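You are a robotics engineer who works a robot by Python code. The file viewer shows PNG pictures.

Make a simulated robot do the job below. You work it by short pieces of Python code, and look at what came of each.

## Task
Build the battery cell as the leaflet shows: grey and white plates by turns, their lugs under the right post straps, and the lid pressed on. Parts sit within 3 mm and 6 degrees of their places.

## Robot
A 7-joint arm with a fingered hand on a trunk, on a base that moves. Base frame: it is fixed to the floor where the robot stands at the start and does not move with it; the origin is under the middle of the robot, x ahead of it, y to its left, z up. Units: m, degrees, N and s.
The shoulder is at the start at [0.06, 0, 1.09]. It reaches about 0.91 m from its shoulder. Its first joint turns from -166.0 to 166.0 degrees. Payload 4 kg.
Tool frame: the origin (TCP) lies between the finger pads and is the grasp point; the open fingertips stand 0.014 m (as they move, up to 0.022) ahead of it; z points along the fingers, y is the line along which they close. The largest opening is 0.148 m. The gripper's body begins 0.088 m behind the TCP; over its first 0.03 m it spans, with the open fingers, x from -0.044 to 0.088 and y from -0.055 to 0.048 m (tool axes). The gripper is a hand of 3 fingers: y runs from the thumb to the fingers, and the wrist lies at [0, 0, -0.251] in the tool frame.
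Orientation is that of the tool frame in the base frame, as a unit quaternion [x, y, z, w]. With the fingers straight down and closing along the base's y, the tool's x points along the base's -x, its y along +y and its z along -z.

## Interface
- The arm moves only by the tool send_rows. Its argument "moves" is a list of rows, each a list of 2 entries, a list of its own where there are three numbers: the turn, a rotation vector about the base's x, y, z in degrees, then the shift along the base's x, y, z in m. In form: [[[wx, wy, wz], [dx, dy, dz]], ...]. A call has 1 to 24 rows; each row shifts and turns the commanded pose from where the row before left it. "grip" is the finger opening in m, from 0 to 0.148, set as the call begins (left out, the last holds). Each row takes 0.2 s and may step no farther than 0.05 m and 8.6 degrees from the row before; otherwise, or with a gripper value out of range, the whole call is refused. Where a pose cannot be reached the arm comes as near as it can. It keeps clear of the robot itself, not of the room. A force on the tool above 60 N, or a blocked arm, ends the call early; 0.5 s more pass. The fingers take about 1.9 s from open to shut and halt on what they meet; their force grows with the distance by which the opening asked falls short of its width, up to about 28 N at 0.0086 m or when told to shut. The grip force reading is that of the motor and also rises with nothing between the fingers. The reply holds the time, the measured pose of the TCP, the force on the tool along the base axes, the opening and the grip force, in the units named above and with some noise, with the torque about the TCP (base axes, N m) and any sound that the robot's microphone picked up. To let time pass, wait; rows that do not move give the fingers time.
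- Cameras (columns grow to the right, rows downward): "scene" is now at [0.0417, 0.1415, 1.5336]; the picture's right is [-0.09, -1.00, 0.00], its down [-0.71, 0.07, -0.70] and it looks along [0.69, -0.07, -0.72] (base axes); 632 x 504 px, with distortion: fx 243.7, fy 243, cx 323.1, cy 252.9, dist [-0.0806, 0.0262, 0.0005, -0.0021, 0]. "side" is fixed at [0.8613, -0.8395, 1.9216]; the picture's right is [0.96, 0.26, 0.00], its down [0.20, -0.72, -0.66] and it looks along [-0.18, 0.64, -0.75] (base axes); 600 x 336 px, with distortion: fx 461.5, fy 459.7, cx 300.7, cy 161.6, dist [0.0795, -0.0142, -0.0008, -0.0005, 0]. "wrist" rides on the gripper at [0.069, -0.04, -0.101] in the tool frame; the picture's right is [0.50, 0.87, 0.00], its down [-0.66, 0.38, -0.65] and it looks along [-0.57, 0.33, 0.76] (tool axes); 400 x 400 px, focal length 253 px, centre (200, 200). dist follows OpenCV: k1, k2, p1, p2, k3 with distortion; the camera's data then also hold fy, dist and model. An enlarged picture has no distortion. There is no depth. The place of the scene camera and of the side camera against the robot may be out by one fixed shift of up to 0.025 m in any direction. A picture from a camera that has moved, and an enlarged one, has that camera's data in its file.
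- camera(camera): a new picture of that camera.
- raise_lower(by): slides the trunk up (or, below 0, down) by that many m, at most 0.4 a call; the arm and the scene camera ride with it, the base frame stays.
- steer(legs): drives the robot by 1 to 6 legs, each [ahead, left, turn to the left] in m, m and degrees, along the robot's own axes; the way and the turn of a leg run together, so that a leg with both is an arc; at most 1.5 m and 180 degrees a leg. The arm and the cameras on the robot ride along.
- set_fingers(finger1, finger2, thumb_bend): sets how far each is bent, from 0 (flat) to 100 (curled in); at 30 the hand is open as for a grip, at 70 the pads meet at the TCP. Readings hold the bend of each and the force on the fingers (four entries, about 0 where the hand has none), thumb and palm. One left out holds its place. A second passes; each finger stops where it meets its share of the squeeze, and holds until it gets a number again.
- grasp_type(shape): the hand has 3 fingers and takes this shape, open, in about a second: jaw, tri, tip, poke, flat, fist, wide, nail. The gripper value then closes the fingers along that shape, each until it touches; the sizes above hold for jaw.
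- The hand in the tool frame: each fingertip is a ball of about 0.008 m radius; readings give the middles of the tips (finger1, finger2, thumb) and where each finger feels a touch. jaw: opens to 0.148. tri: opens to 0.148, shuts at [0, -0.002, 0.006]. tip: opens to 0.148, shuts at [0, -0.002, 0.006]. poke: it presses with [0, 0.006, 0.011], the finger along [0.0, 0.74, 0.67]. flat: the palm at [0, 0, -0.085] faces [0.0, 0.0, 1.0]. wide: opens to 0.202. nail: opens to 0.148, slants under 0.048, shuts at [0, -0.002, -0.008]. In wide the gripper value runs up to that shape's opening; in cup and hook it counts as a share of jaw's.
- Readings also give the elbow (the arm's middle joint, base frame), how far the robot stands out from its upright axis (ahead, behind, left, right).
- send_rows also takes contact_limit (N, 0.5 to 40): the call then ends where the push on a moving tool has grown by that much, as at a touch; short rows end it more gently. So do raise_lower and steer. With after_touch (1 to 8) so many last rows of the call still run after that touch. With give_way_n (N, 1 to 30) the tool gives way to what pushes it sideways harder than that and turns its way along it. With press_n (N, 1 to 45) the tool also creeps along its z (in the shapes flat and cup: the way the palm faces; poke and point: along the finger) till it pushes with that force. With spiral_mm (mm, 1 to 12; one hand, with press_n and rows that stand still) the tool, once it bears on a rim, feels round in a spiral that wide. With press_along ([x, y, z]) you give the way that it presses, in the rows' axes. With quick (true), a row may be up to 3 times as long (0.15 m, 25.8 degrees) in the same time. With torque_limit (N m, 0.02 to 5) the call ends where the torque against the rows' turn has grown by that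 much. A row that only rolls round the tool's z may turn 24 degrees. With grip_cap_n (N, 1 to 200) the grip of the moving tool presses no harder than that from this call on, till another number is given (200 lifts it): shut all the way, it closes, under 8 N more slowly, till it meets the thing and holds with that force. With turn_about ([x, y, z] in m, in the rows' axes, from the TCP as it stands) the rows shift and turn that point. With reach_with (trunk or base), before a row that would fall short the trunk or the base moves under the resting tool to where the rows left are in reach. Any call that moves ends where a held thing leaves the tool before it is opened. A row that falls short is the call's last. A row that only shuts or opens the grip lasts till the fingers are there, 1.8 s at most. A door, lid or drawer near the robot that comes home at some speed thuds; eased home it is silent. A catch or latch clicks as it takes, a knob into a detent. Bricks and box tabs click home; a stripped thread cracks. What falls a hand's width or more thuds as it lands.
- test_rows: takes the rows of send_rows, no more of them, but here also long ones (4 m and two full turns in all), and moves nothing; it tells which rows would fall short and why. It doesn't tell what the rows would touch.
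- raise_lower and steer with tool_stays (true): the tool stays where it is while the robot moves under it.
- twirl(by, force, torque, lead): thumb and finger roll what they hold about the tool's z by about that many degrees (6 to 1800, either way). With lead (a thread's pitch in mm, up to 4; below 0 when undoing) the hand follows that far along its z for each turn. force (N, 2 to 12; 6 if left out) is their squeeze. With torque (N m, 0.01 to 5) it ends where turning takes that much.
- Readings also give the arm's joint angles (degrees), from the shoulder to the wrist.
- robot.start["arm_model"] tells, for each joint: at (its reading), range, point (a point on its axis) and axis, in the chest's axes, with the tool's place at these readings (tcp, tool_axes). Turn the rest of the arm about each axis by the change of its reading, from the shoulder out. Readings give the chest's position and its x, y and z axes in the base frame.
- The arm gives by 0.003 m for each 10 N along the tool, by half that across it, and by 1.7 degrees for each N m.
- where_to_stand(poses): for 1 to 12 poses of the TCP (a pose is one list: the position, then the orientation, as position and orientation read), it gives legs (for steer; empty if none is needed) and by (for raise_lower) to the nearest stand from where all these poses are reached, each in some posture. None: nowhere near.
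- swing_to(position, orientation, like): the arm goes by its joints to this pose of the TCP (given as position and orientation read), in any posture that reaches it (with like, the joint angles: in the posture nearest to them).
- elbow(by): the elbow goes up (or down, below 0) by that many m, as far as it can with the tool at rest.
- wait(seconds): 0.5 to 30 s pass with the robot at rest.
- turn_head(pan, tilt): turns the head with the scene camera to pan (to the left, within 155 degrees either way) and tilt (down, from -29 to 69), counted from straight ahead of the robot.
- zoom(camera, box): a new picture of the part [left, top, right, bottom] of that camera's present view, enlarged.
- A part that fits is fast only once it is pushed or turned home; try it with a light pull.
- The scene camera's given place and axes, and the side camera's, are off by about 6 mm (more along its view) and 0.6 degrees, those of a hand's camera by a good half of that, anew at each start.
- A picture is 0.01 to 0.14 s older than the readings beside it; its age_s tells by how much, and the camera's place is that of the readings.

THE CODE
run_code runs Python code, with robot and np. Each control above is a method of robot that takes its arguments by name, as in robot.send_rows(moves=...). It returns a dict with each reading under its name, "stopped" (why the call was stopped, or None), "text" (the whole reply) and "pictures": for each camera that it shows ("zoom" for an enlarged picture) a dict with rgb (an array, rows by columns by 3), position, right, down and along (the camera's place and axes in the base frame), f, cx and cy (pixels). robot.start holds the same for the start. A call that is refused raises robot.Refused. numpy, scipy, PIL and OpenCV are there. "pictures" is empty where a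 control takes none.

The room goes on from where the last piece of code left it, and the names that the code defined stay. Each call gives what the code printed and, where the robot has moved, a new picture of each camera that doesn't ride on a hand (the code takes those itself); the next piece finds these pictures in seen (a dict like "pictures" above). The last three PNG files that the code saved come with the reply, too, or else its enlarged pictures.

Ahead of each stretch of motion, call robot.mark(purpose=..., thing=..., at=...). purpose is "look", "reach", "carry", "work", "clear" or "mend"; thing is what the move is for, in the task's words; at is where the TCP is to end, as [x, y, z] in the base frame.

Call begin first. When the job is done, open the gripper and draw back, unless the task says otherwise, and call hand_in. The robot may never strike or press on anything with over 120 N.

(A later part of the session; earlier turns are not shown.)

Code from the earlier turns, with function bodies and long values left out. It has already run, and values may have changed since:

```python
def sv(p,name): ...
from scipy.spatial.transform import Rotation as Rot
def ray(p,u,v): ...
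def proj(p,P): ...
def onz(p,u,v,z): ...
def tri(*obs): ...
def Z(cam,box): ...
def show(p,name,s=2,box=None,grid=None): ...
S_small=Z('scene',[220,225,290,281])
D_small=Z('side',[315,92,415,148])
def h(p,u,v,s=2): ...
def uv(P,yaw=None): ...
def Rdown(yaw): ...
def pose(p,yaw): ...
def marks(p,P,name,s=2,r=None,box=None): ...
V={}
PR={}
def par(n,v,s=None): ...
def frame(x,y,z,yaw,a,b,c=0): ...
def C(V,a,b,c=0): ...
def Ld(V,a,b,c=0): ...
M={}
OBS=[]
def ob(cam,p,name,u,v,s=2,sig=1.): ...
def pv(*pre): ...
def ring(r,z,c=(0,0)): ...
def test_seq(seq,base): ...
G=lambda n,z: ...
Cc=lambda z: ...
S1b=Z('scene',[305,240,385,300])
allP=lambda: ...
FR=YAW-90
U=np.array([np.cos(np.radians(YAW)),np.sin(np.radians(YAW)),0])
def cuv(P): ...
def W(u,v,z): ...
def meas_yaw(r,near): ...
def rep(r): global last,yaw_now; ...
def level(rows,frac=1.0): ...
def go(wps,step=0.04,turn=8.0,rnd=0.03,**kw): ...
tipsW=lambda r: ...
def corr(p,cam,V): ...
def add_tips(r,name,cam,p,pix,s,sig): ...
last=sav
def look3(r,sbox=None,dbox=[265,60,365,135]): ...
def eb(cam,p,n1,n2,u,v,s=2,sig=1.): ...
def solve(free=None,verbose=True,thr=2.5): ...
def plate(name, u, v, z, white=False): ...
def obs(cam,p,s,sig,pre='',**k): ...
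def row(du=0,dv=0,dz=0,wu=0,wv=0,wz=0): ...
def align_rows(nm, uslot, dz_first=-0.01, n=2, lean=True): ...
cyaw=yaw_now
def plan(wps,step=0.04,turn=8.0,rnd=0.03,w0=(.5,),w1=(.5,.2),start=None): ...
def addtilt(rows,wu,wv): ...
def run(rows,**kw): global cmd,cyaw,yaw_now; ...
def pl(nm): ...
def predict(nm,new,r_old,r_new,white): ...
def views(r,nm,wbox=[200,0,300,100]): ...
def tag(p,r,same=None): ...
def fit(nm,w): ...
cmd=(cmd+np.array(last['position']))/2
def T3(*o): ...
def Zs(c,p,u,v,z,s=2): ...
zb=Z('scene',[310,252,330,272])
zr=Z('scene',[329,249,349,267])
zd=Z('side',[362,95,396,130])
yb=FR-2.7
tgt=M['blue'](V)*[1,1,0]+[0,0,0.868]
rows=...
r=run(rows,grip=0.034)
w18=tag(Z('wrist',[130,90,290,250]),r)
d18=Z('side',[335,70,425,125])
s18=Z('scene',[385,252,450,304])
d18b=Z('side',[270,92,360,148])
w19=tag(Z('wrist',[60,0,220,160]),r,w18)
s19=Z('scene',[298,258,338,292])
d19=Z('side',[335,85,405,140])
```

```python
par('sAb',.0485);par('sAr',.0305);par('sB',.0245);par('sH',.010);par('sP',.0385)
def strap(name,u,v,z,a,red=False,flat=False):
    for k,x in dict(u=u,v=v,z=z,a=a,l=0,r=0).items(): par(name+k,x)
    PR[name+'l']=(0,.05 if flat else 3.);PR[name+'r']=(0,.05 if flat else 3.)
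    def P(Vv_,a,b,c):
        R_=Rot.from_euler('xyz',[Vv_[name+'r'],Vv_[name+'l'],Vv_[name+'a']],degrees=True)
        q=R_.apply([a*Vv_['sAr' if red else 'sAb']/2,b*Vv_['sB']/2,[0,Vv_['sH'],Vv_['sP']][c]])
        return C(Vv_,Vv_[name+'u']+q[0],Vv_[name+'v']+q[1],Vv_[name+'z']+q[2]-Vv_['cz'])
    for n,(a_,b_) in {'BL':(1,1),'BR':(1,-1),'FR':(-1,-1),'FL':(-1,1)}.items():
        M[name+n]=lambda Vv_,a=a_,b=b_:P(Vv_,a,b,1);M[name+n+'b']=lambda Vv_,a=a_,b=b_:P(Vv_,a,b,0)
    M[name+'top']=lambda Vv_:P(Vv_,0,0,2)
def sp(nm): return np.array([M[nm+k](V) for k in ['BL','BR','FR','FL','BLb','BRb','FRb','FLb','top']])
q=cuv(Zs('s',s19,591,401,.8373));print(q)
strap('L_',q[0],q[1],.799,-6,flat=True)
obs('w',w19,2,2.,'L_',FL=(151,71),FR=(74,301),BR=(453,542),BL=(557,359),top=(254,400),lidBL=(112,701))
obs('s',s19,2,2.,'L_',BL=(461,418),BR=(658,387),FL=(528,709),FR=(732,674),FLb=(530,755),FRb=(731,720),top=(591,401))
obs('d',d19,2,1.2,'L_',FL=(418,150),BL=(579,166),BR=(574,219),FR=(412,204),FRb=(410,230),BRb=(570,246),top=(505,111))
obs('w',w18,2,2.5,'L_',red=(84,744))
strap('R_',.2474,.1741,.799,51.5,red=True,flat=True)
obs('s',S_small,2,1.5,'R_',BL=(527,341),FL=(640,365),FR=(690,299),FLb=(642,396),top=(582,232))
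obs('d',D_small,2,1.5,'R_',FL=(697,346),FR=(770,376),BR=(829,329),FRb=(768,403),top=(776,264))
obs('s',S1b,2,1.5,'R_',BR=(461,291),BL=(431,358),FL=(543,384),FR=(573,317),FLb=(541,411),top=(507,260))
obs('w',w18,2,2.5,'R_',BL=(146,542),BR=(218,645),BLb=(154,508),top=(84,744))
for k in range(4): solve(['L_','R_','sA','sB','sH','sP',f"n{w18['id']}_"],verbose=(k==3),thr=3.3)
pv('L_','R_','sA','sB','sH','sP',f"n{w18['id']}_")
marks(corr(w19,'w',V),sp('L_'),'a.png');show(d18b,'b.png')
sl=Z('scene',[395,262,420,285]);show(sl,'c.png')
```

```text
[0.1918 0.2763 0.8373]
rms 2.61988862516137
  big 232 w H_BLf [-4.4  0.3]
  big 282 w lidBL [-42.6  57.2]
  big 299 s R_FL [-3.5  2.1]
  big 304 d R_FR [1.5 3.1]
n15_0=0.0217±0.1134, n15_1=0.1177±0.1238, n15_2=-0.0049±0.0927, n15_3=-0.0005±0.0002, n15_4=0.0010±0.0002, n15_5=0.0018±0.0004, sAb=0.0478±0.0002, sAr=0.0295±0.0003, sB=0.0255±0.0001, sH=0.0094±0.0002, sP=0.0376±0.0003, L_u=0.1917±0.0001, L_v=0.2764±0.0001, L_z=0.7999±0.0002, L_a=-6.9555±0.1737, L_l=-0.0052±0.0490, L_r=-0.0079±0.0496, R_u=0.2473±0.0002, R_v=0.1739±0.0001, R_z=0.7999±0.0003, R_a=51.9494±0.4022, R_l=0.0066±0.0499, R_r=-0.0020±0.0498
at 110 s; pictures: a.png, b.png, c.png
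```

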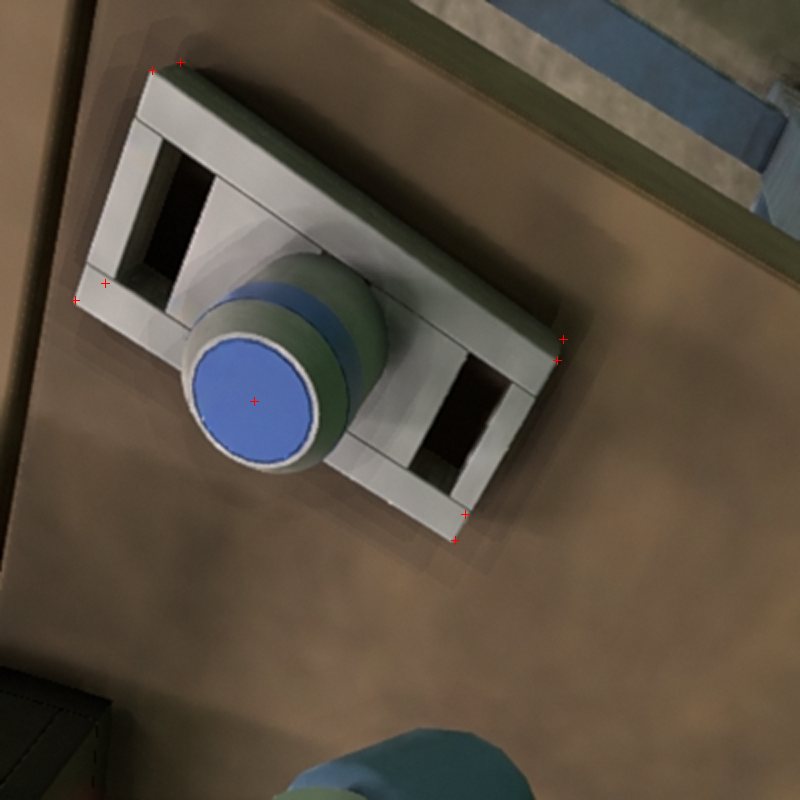

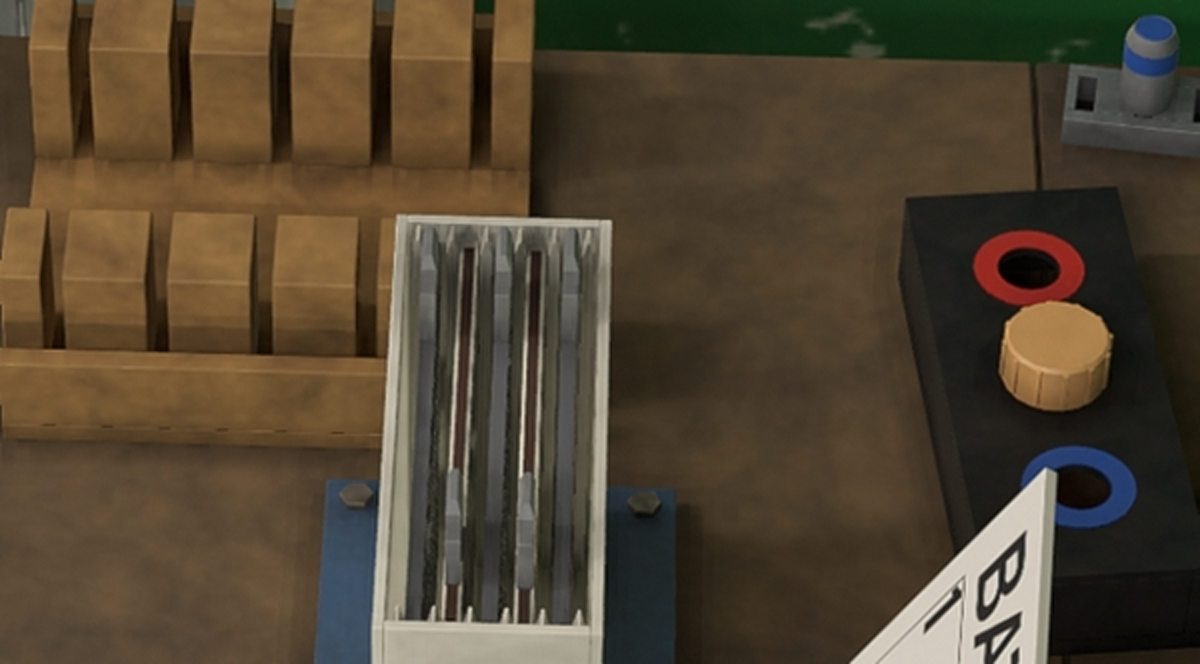

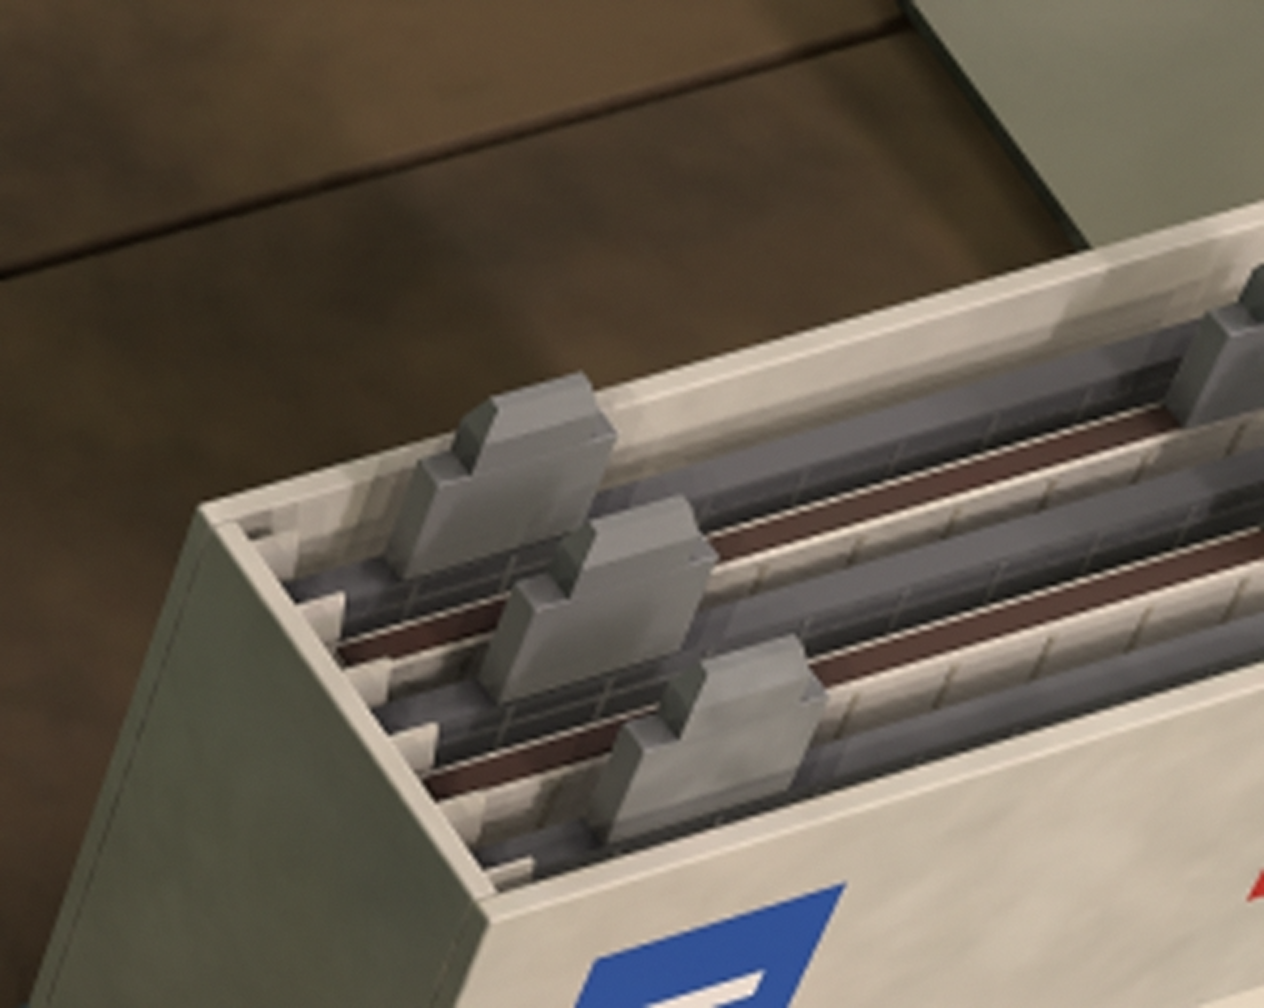

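```python
OBS[:]=[o for i,o in enumerate(OBS) if i!=282]
for k in range(2): solve(['L_','R_','sA','sB','sH','sP',f"n{w18['id']}_"],verbose=False)
pv('L_',f"n{w18['id']}_")
LUG={}
for n,o in {'g1L':[('s',sl,492,398),('d',d18b,571,229)],'g1R':[('s',sl,583,373),('d',d18b,571,258)],'g2L':[('s',sl,591,519),('d',d18b,503,227)],'g2R':[('s',sl,682,495),('d',d18b,503,256)],'g3L':[('s',sl,701,660),('d',d18b,429,225)],'g3R':[('s',sl,794,635),('d',d18b,429,254)],
 'w1L':[('s',s18,842,256),('d',d18b,527,473)],'w1R':[('s',s18,898,240),('d',d18b,526,503)],'w2L':[('s',s18,908,336),('d',d18b,455,470)],'w2R':[('s',s18,964,319),('d',d18b,454,500)]}.items():
    X,e=T3(*o);LUG[n]=cuv(X);print(n,cuv(X),round(e,4))
def onu(c,p,x,y,u):
    o,d=ray(corr(p,c,V),(x+.5)/2-.5,(y+.5)/2-.5);t=(u-cuv(o)[0])/(d@U);return cuv(o+t*d)
print('shoulder',onu('s',sl,438,484,LUG['g1L'][0]-.002),onu('s',sl,536,606,LUG['g2L'][0]-.002),onu('s',sl,643,749,LUG['g3L'][0]-.002),onu('s',sl,404,580,LUG['g1L'][0]-.002))
yb=FR+V['L_a']
cmd=np.array(last['position'])+np.array([V[f"n{w18['id']}_{k}"] for k in (3,4,5)])*.5
tgt=W(V['L_u'],V['L_v'],0.858)
robot.mark(purpose='reach',thing='blue post strap',at=list(map(float,W(V['L_u'],V['L_v'],0.830))))
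r=run(plan([(tgt+[0,0,.010],yb),(tgt,yb)],step=0.022,rnd=0.008,w1=(.5,.25,.1)))
w20=tag(Z('wrist',[130,90,290,250]),r);marks(corr(w20,'w',V),np.vstack([tipsW(r),sp('L_')]),'a.png')
d20=Z('side',[325,70,405,125]);marks(corr(d20,'d',V),np.vstack([tipsW(r),sp('L_')]),'b.png')
```

```text
n15_0=0.0297±0.1139, n15_1=0.0443±0.1110, n15_2=0.0090±0.0918, n15_3=-0.0005±0.0002, n15_4=0.0010±0.0002, n15_5=0.0013±0.0004, L_u=0.1918±0.0001, L_v=0.2764±0.0001, L_z=0.7998±0.0002, L_a=-6.9394±0.1741, L_l=-0.0069±0.0491, L_r=-0.0091±0.0497
g1L [0.0183 0.051  0.9533] 0.0006
g1R [0.0184 0.0401 0.9531] 0.0005
g2L [0.0007 0.0505 0.9538] 0.0007
g2R [0.0008 0.0397 0.9534] 0.0005
g3L [-0.0186  0.0502  0.954 ] 0.0006
g3R [-0.0184  0.0394  0.9537] 0.0003
w1L [ 0.0089 -0.0394  0.9532] 0.0004
w1R [ 0.0088 -0.0503  0.9535] 0.0003
w2L [-0.0092 -0.039   0.9531] 0.0002
w2R [-0.0091 -0.0499  0.9533] 0.0001
shoulder [0.0163 0.0568 0.9447] [-0.0013  0.0563  0.9452] [-0.0206  0.056   0.9451] [0.0163 0.0565 0.9287]
t=111.4 stop=None uvz=[0.1891 0.2749 0.8582] yaw-FR=-6.61 tilt(u,v)=-0.25,-0.04 F(u,v,z)=0.2,0.1,0.6 M=[-0.03, 0.0, -0.01] gap=0.0352 gf=0.1
  tips [[0.0226, 0.0115, 0.0063], [-0.0208, 0.0127, 0.0068], [0.0001, -0.0249, 0.0055]] ff [0.0, 0.0, 0.0, 0.0, 0.1, 0.1] j [-22.0, 53.0, -18.5, 74.7, 17.9, 55.3, -6.8] trunk [-0.525, 0.065]
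  cmd [0.1918 0.2764 0.858 ] err [-0.0027 -0.0015  0.0002]
at 111 s; pictures: scene, side, a.png, b.png
```

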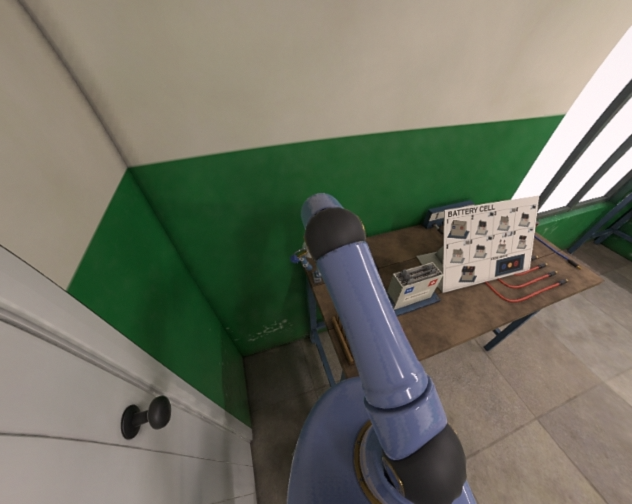

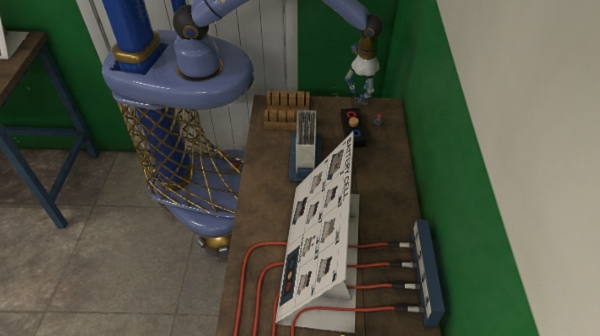

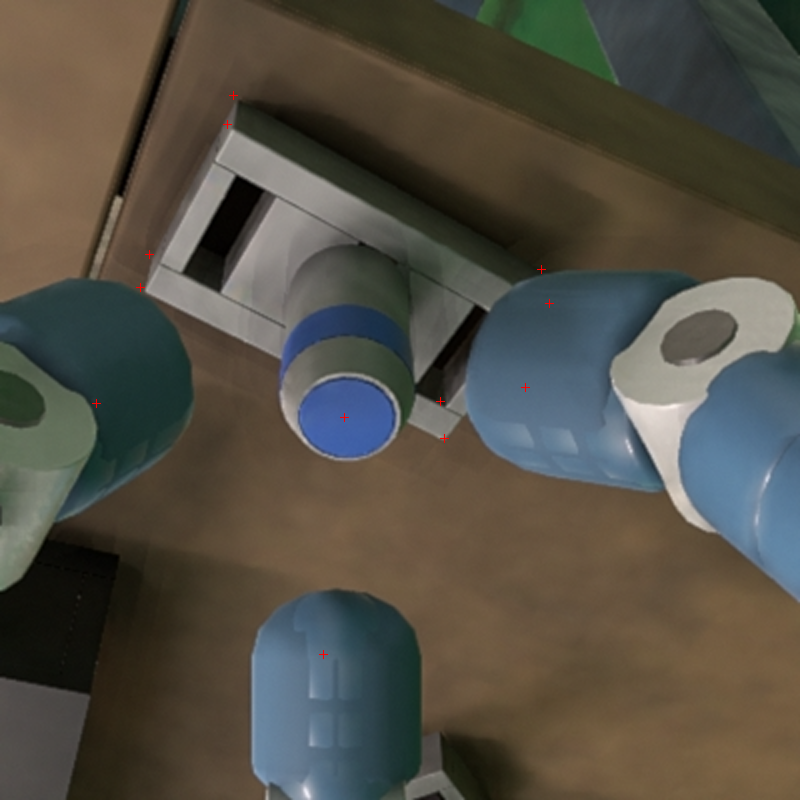

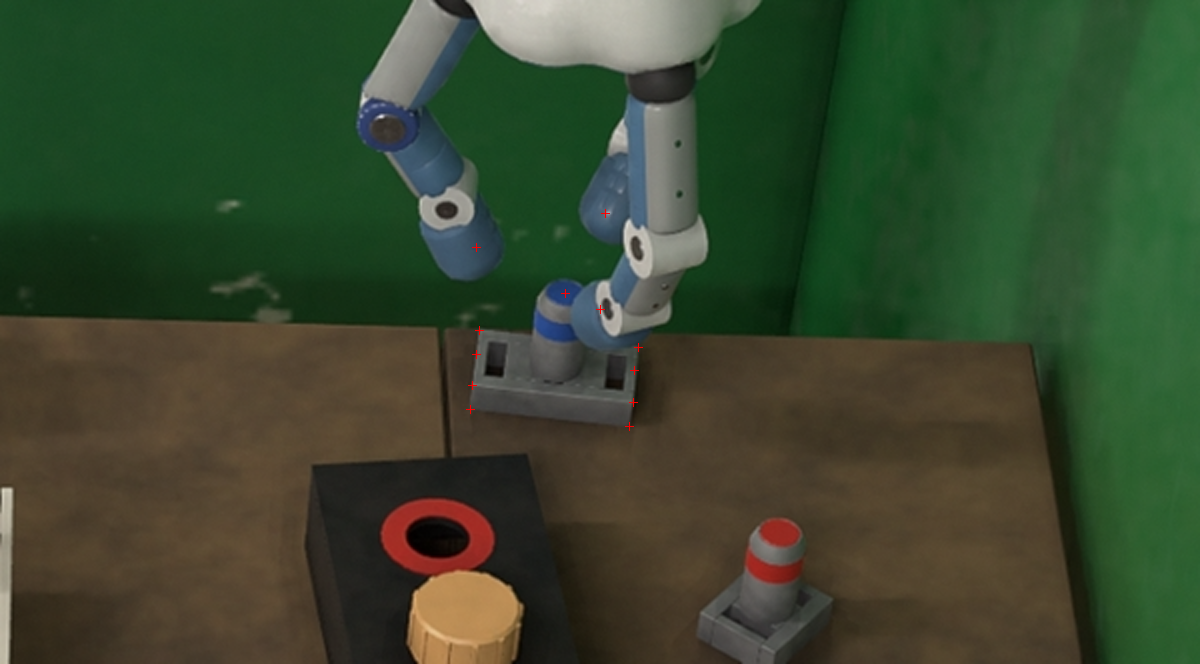

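```python
cmd=np.array(last['position'])
rows=[row(0.0016,0.0008,-0.006),row(0.0012,0.0007,-0.008),row(dz=-0.007),row(dz=-0.004),row(dz=-0.002),row(dz=-0.001)]
r=run(rows,contact_limit=4)
assert not r['stopped']
r=run([row()],grip=0.0,grip_cap_n=15)
w21=tag(Z('wrist',[130,110,290,270]),r);marks(corr(w21,'w',V),np.vstack([sp('L_')]),'a.png')
d21=Z('side',[325,70,405,125]);marks(corr(d21,'d',V),np.vstack([tipsW(r),sp('L_')]),'b.png')
```

```text
t=113.2 stop=None uvz=[0.1931 0.2765 0.8303] yaw-FR=-6.61 tilt(u,v)=-0.35,-0.10 F(u,v,z)=0.0,0.0,-0.1 M=[0.0, -0.01, 0.03] gap=0.0352 gf=0.1
  tips [[0.0226, 0.0115, 0.0063], [-0.0208, 0.0127, 0.0068], [0.0001, -0.0249, 0.0055]] ff [0.1, 0.0, 0.1, 0.0, 0.0, 0.1] j [-21.6, 56.4, -17.7, 73.2, 18.3, 53.4, -6.7] trunk [-0.525, 0.065]
  cmd [0.1919 0.2764 0.8302] err [0.0012 0.0001 0.0001]
t=114.7 stop=None uvz=[0.193  0.2766 0.8298] yaw-FR=-6.61 tilt(u,v)=-0.35,-0.10 F(u,v,z)=-1.4,-0.1,-0.6 M=[0.0, -0.02, -0.02] gap=0.0128 gf=10.7
  tips [[0.0103, 0.006, 0.0052], [-0.0118, 0.0073, 0.0057], [0.0005, -0.0151, 0.0061]] ff [6.5, 7.5, 0.0, 0.1, 7.8, 0.0] j [-21.6, 56.5, -17.7, 73.2, 18.3, 53.3, -6.7] trunk [-0.525, 0.065]
  >> touch: [[0.0052, 0.0024, 0.0041], [-0.0072, 0.0034, 0.0056], [-0.0008, -0.0081, 0.0061]]
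  cmd [0.1919 0.2764 0.8302] err [ 0.0011  0.0002 -0.0004]
at 115 s; pictures: scene, side, a.png, b.png
```

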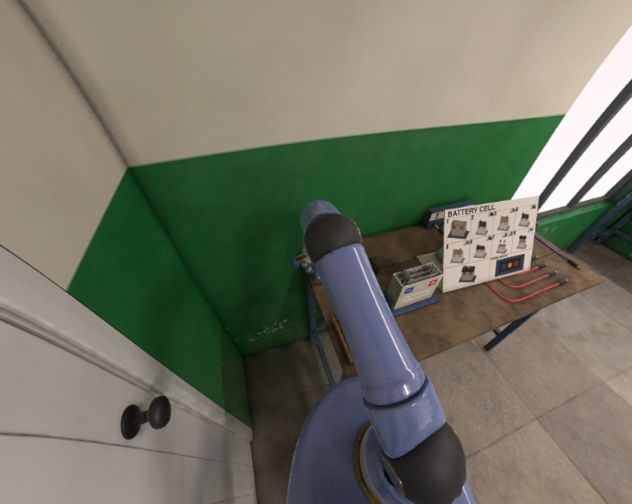

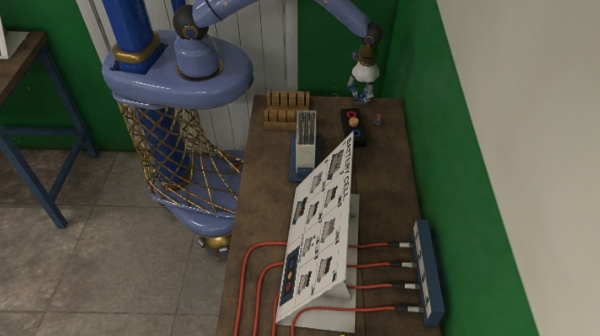

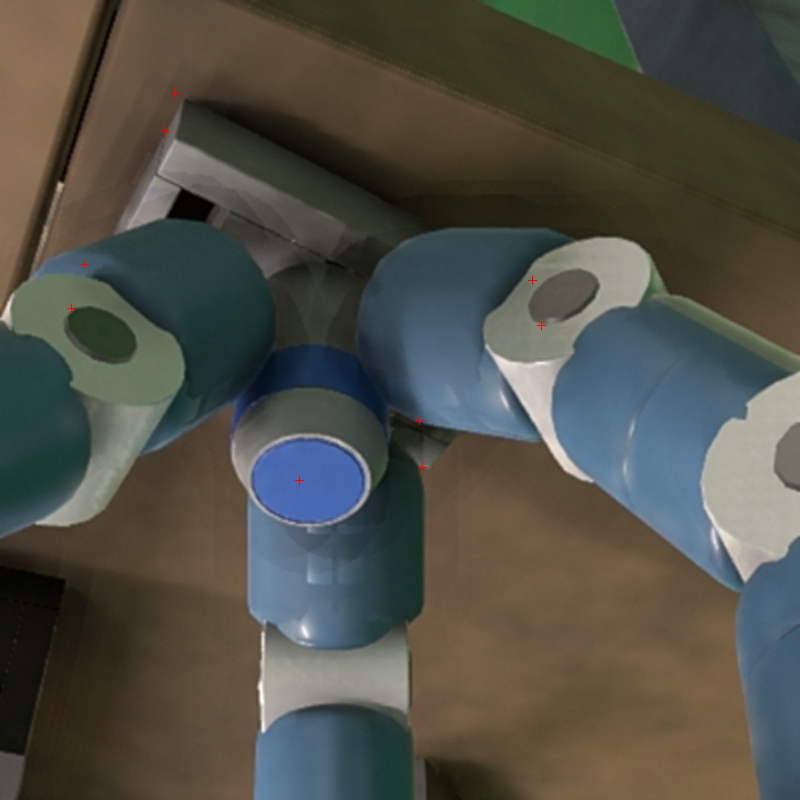

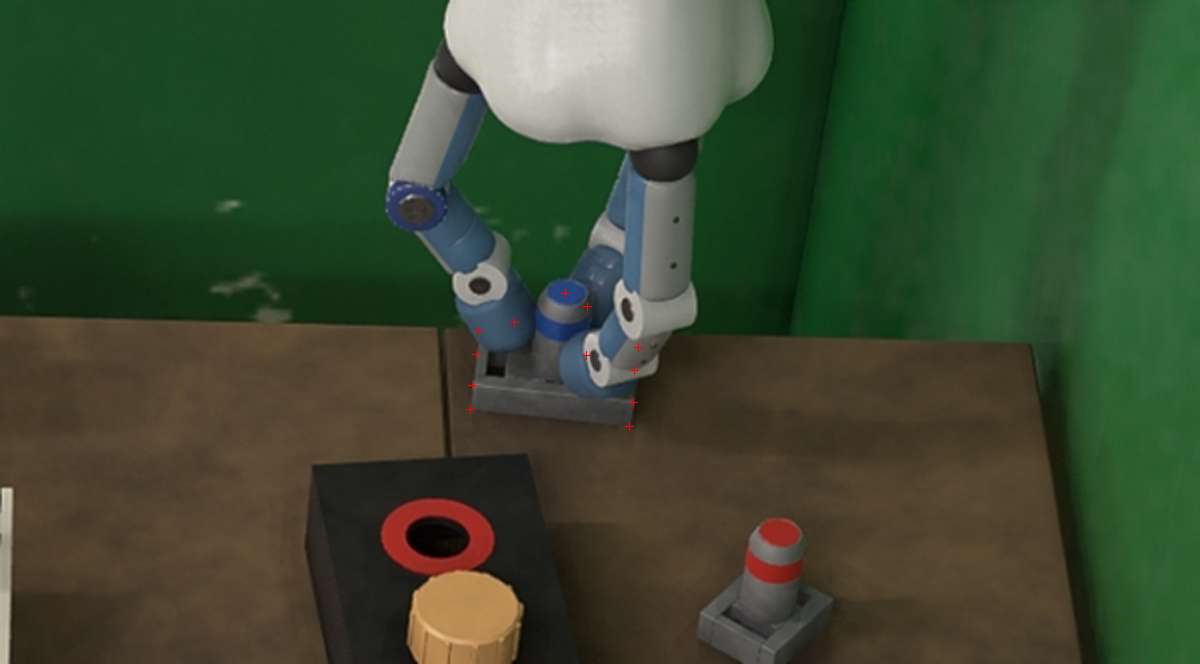

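```python
tgt=W(0.0002,0.045,0.993)
robot.mark(purpose='carry',thing='blue post strap',at=list(map(float,W(0,0.045,0.975))))
rows=[row(),row(dz=0.004),row(dz=0.01)]
p1=cmd+np.sum([x[1] for x in rows],axis=0)
rows+=addtilt(plan([(np.r_[p1[:2],0.93],yb),(W(0.10,0.165,1.02),FR-3),(tgt+[0,0,0.028],FR),(tgt,FR)],step=0.034,rnd=0.035,w0=(.6,),w1=(.6,.35,.2,.1,.04),start=(p1,cyaw)),0.0,-0.2)
print(len(rows))
r=run(rows,grip=0.0)
strap('M_',0,0.045,0.963,0)
LP=np.array([W(*q) for q in LUG.values()])
def sviews(r,nm,sbox=[395,252,435,284],dbox=[285,90,335,135],wbox=[130,90,290,250]):
    w=tag(Z('wrist',wbox),r);d=Z('side',dbox);s=Z('scene',sbox)
    P=np.vstack([sp(nm),LP,[M[n](V) for n in ['cBL','cBR','cFL','cFR']]])
    marks(corr(w,'w',V),P,'a.png');marks(corr(s,'s',V),P,'b.png');marks(corr(d,'d',V),P,'c.png');return w,s,d
w22,s22,d22=sviews(r,'M_',wbox=[120,20,320,220])
```

```text
20
t=119.4 stop=None uvz=[0.0006 0.0437 0.9907] yaw-FR=-0.11 tilt(u,v)=0.23,-0.11 F(u,v,z)=0.6,-0.2,-1.6 M=[0.01, 0.04, -0.03] gap=0.0119 gf=15.0
  tips [[0.009, 0.0058, 0.0064], [-0.0111, 0.0082, 0.0058], [-0.0002, -0.0134, 0.0046]] ff [12.3, 15.2, 0.0, 0.0, 13.4, 0.0] j [0.8, 24.5, -25.0, 100.1, 12.0, 57.9, -43.7] trunk [-0.525, 0.065]
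  >> touch: [[0.0049, 0.003, 0.0064], [-0.0075, 0.0051, 0.006], [-0.0006, -0.0084, 0.0047]]
  cmd [0.0002 0.045  0.993 ] err [ 0.0004 -0.0013 -0.0023]
at 119 s; pictures: scene, side, a.png, b.png, c.png
```

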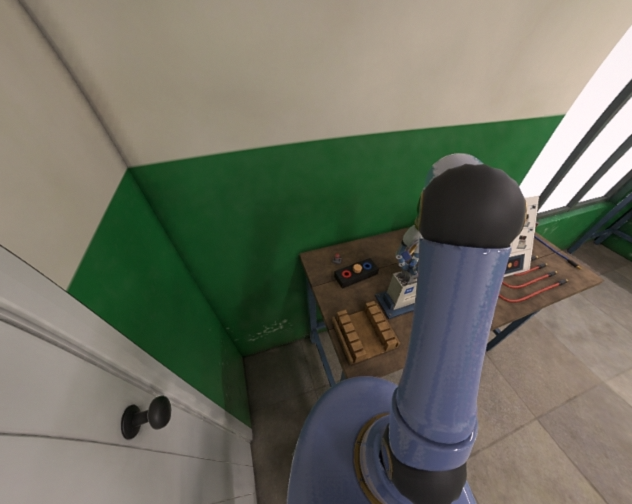

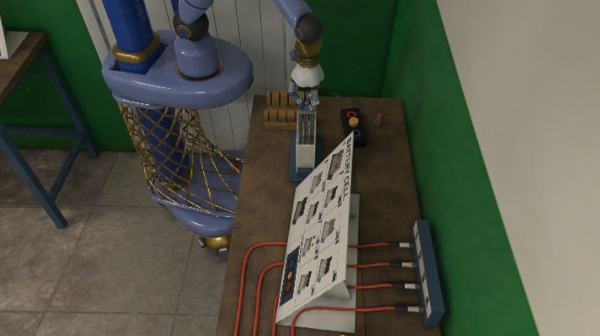

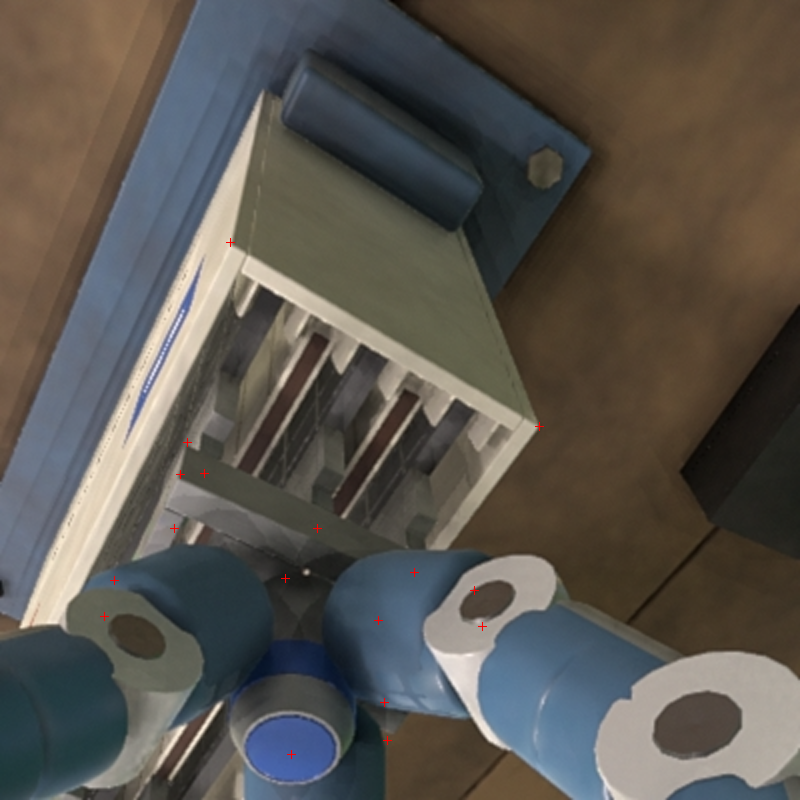

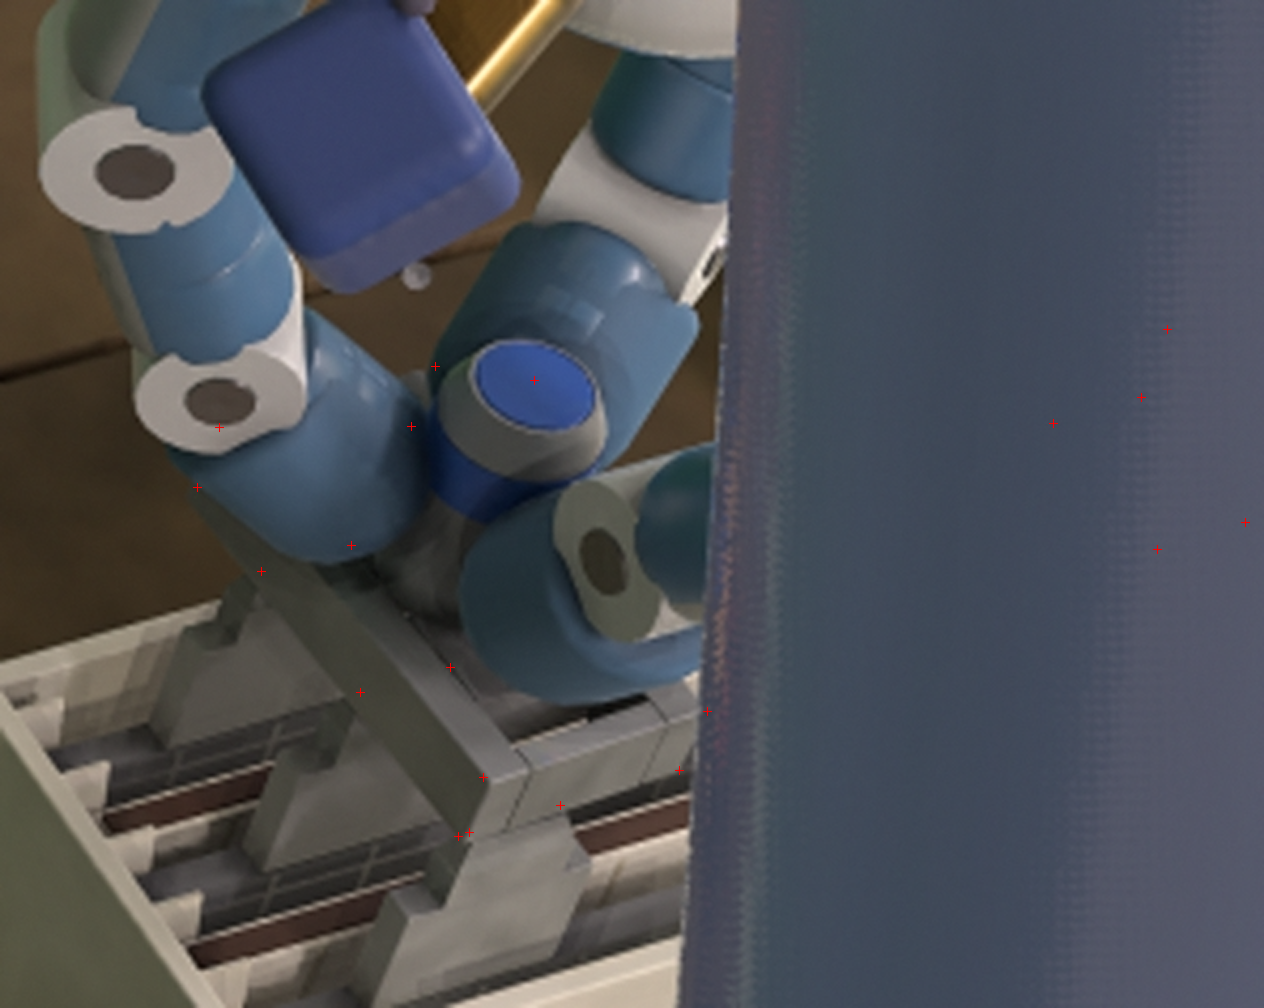

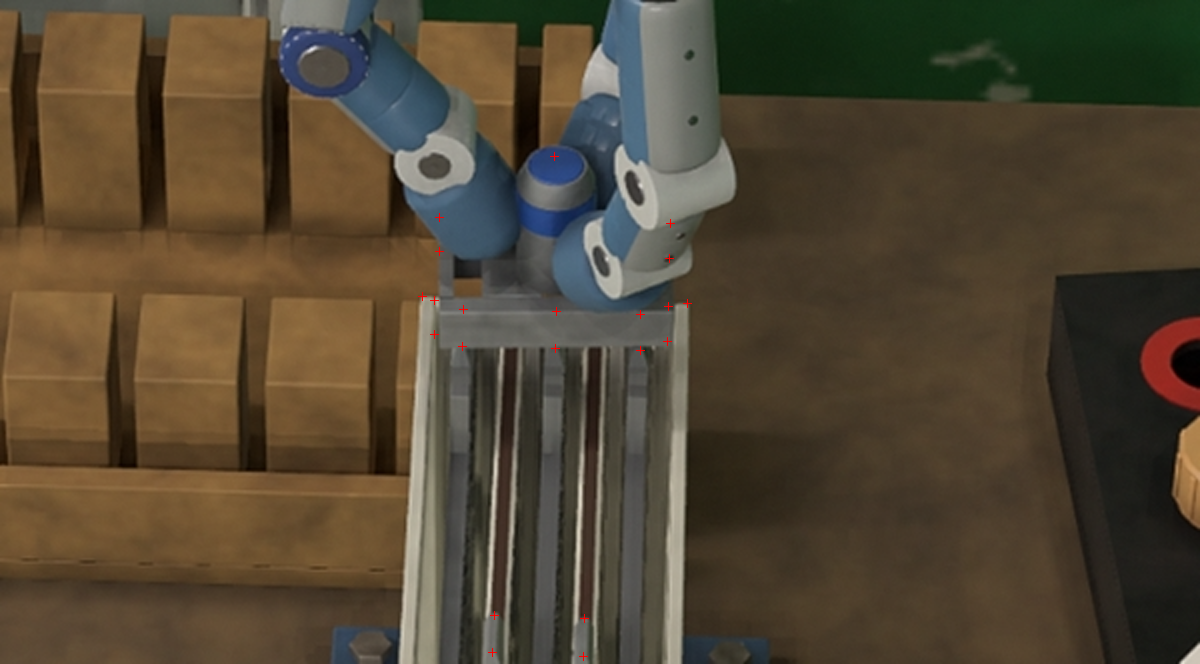

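```python
obs('w',w22,2,2.,'M_',FL=(181,480),FLb=(187,447),top=(291,748),cFL=(231,246),cBL=(538,427),boltBL=(546,168))
eb('w',w22,'M_FLb','M_BLb',400,549,2,2)
obs('s',s22,2,2.5,'M_',FL=(492,785),FLb=(467,842),top=(535,385))
eb('s',s22,'M_FLb','M_BLb',300,633,2,3);eb('s',s22,'M_FL','M_FR',650,730,2,3)
obs('d',d22,2,1.5,'M_',FR=(440,312),BR=(675,312),FRb=(439,348),BRb=(672,346),top=(556,165))
fit('M_',w22)
marks(corr(w22,'w',V),sp('M_'),'a.png');marks(corr(s22,'s',V),sp('M_'),'b.png');marks(corr(d22,'d',V),sp('M_'),'c.png')
```

```text
rms 0.7559186699509747
  big 232 w H_BLf [-4.4  0.3]
  big 298 s R_FL [-3.4  2.2]
  big 303 d R_FR [1.5 3.2]
M_u=0.0008±0.0001, M_v=0.0442±0.0002, M_z=0.9612±0.0001, M_a=2.1338±0.2921, M_l=-0.5742±0.2827, M_r=-0.1260±0.4983, n18_0=0.0087±0.1015, n18_1=0.0000±0.0982, n18_2=-0.0043±0.1115, n18_3=-0.0005±0.0002, n18_4=0.0003±0.0002, n18_5=0.0008±0.0005
at 119 s; pictures: a.png, b.png, c.png
```

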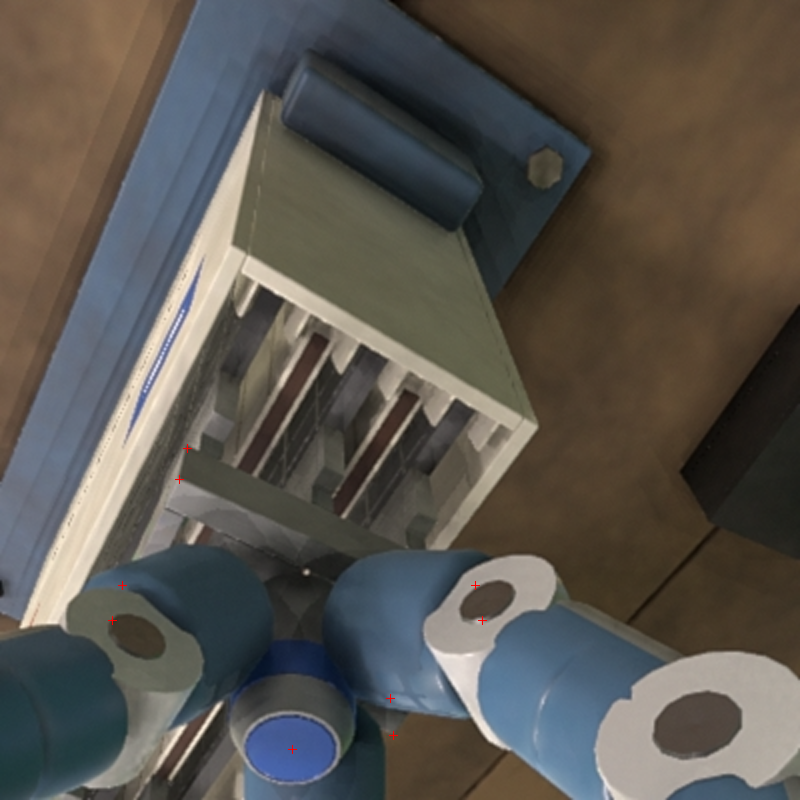

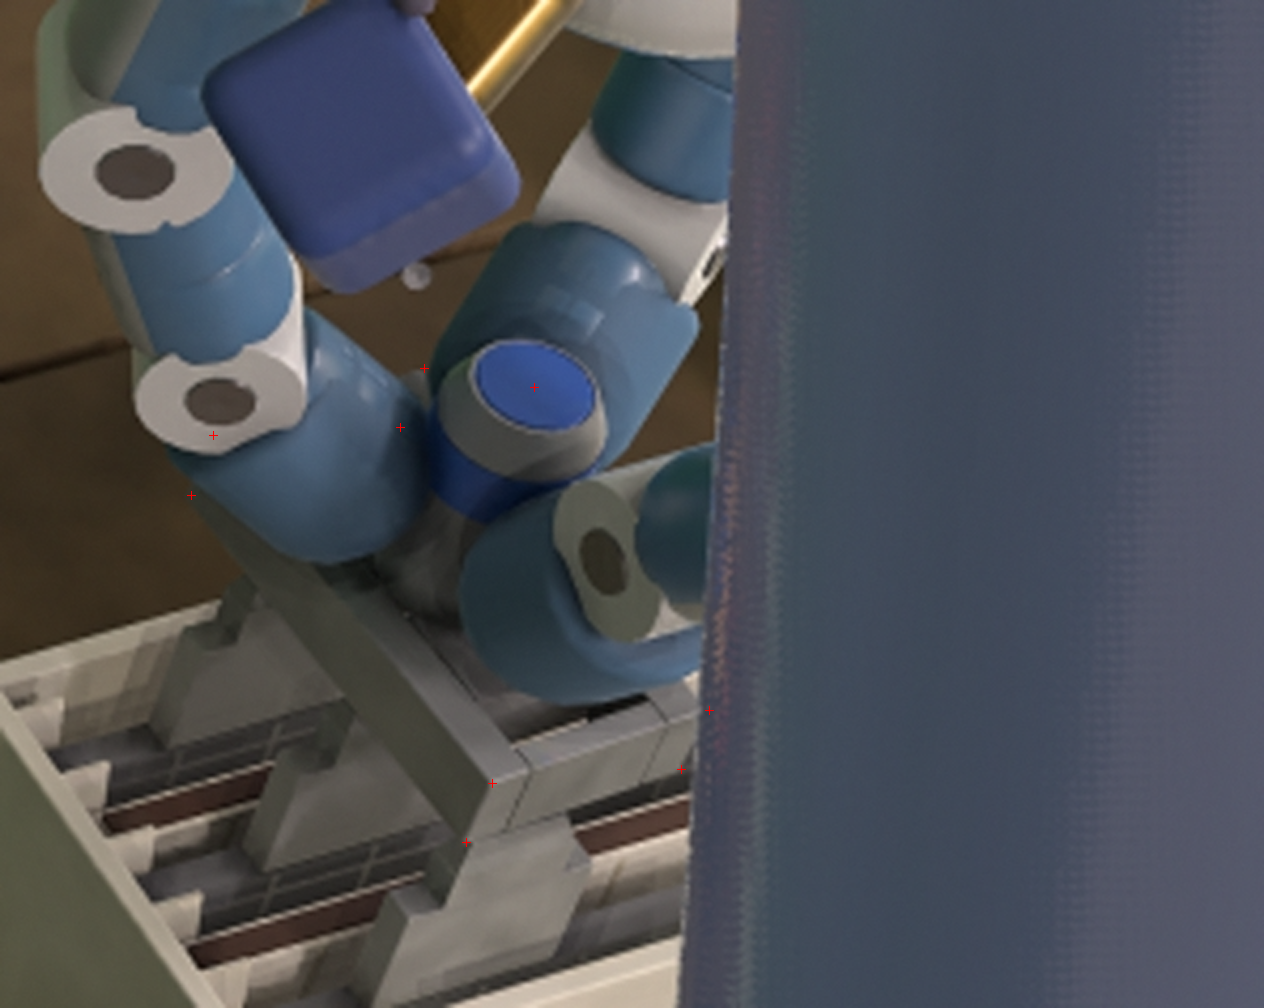

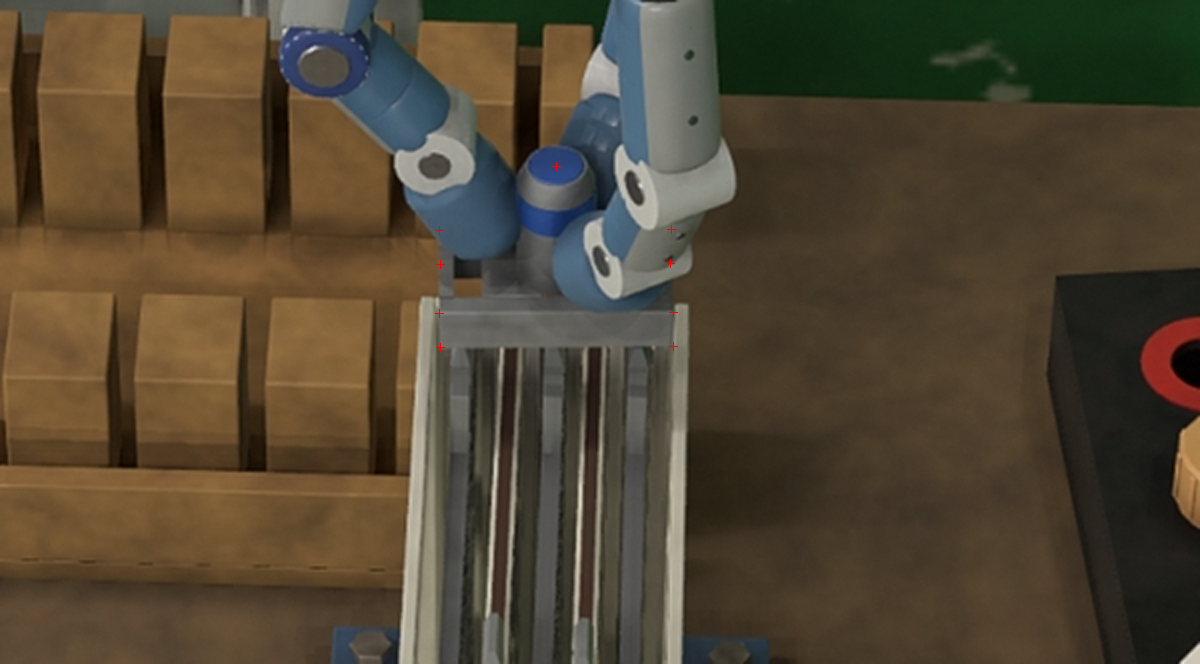

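```python
rows=[row(-0.0002,0.00045,-0.0015,0,0.2,-0.65)]*2+[row(dz=-0.0015)]*11
r=run(rows,contact_limit=4)
strap('N_',0,0.045,0.945,1)
w23,s23,d23=sviews(r,'N_',wbox=[120,20,320,220])
```

```text
t=122.6 stop=stopped in row 13: the force on the tool changed by as much as was asked; the commanded pose now lies on the row's line, as far along as the tool got uvz=[0.0002 0.047  0.9753] yaw-FR=-1.09 tilt(u,v)=-0.21,0.27 F(u,v,z)=0.5,-0.3,-0.9 M=[0.0, -0.04, -0.01] gap=0.0122 gf=14.5
  tips [[0.009, 0.0058, 0.0064], [-0.0111, 0.0082, 0.0058], [-0.0002, -0.0134, 0.0046]] ff [12.4, 16.0, 0.0, 0.1, 13.7, 0.1] j [0.8, 25.9, -24.7, 101.1, 12.6, 56.0, -42.9] trunk [-0.526, 0.064]
  >> touch: [[0.0051, 0.0031, 0.0053], [-0.007, 0.0051, 0.0063], [-0.0015, -0.0092, 0.005]]
  cmd [0.0002 0.045  0.993 ] err [ 0.      0.002  -0.0177]
at 123 s; pictures: scene, side, a.png, b.png, c.png
```

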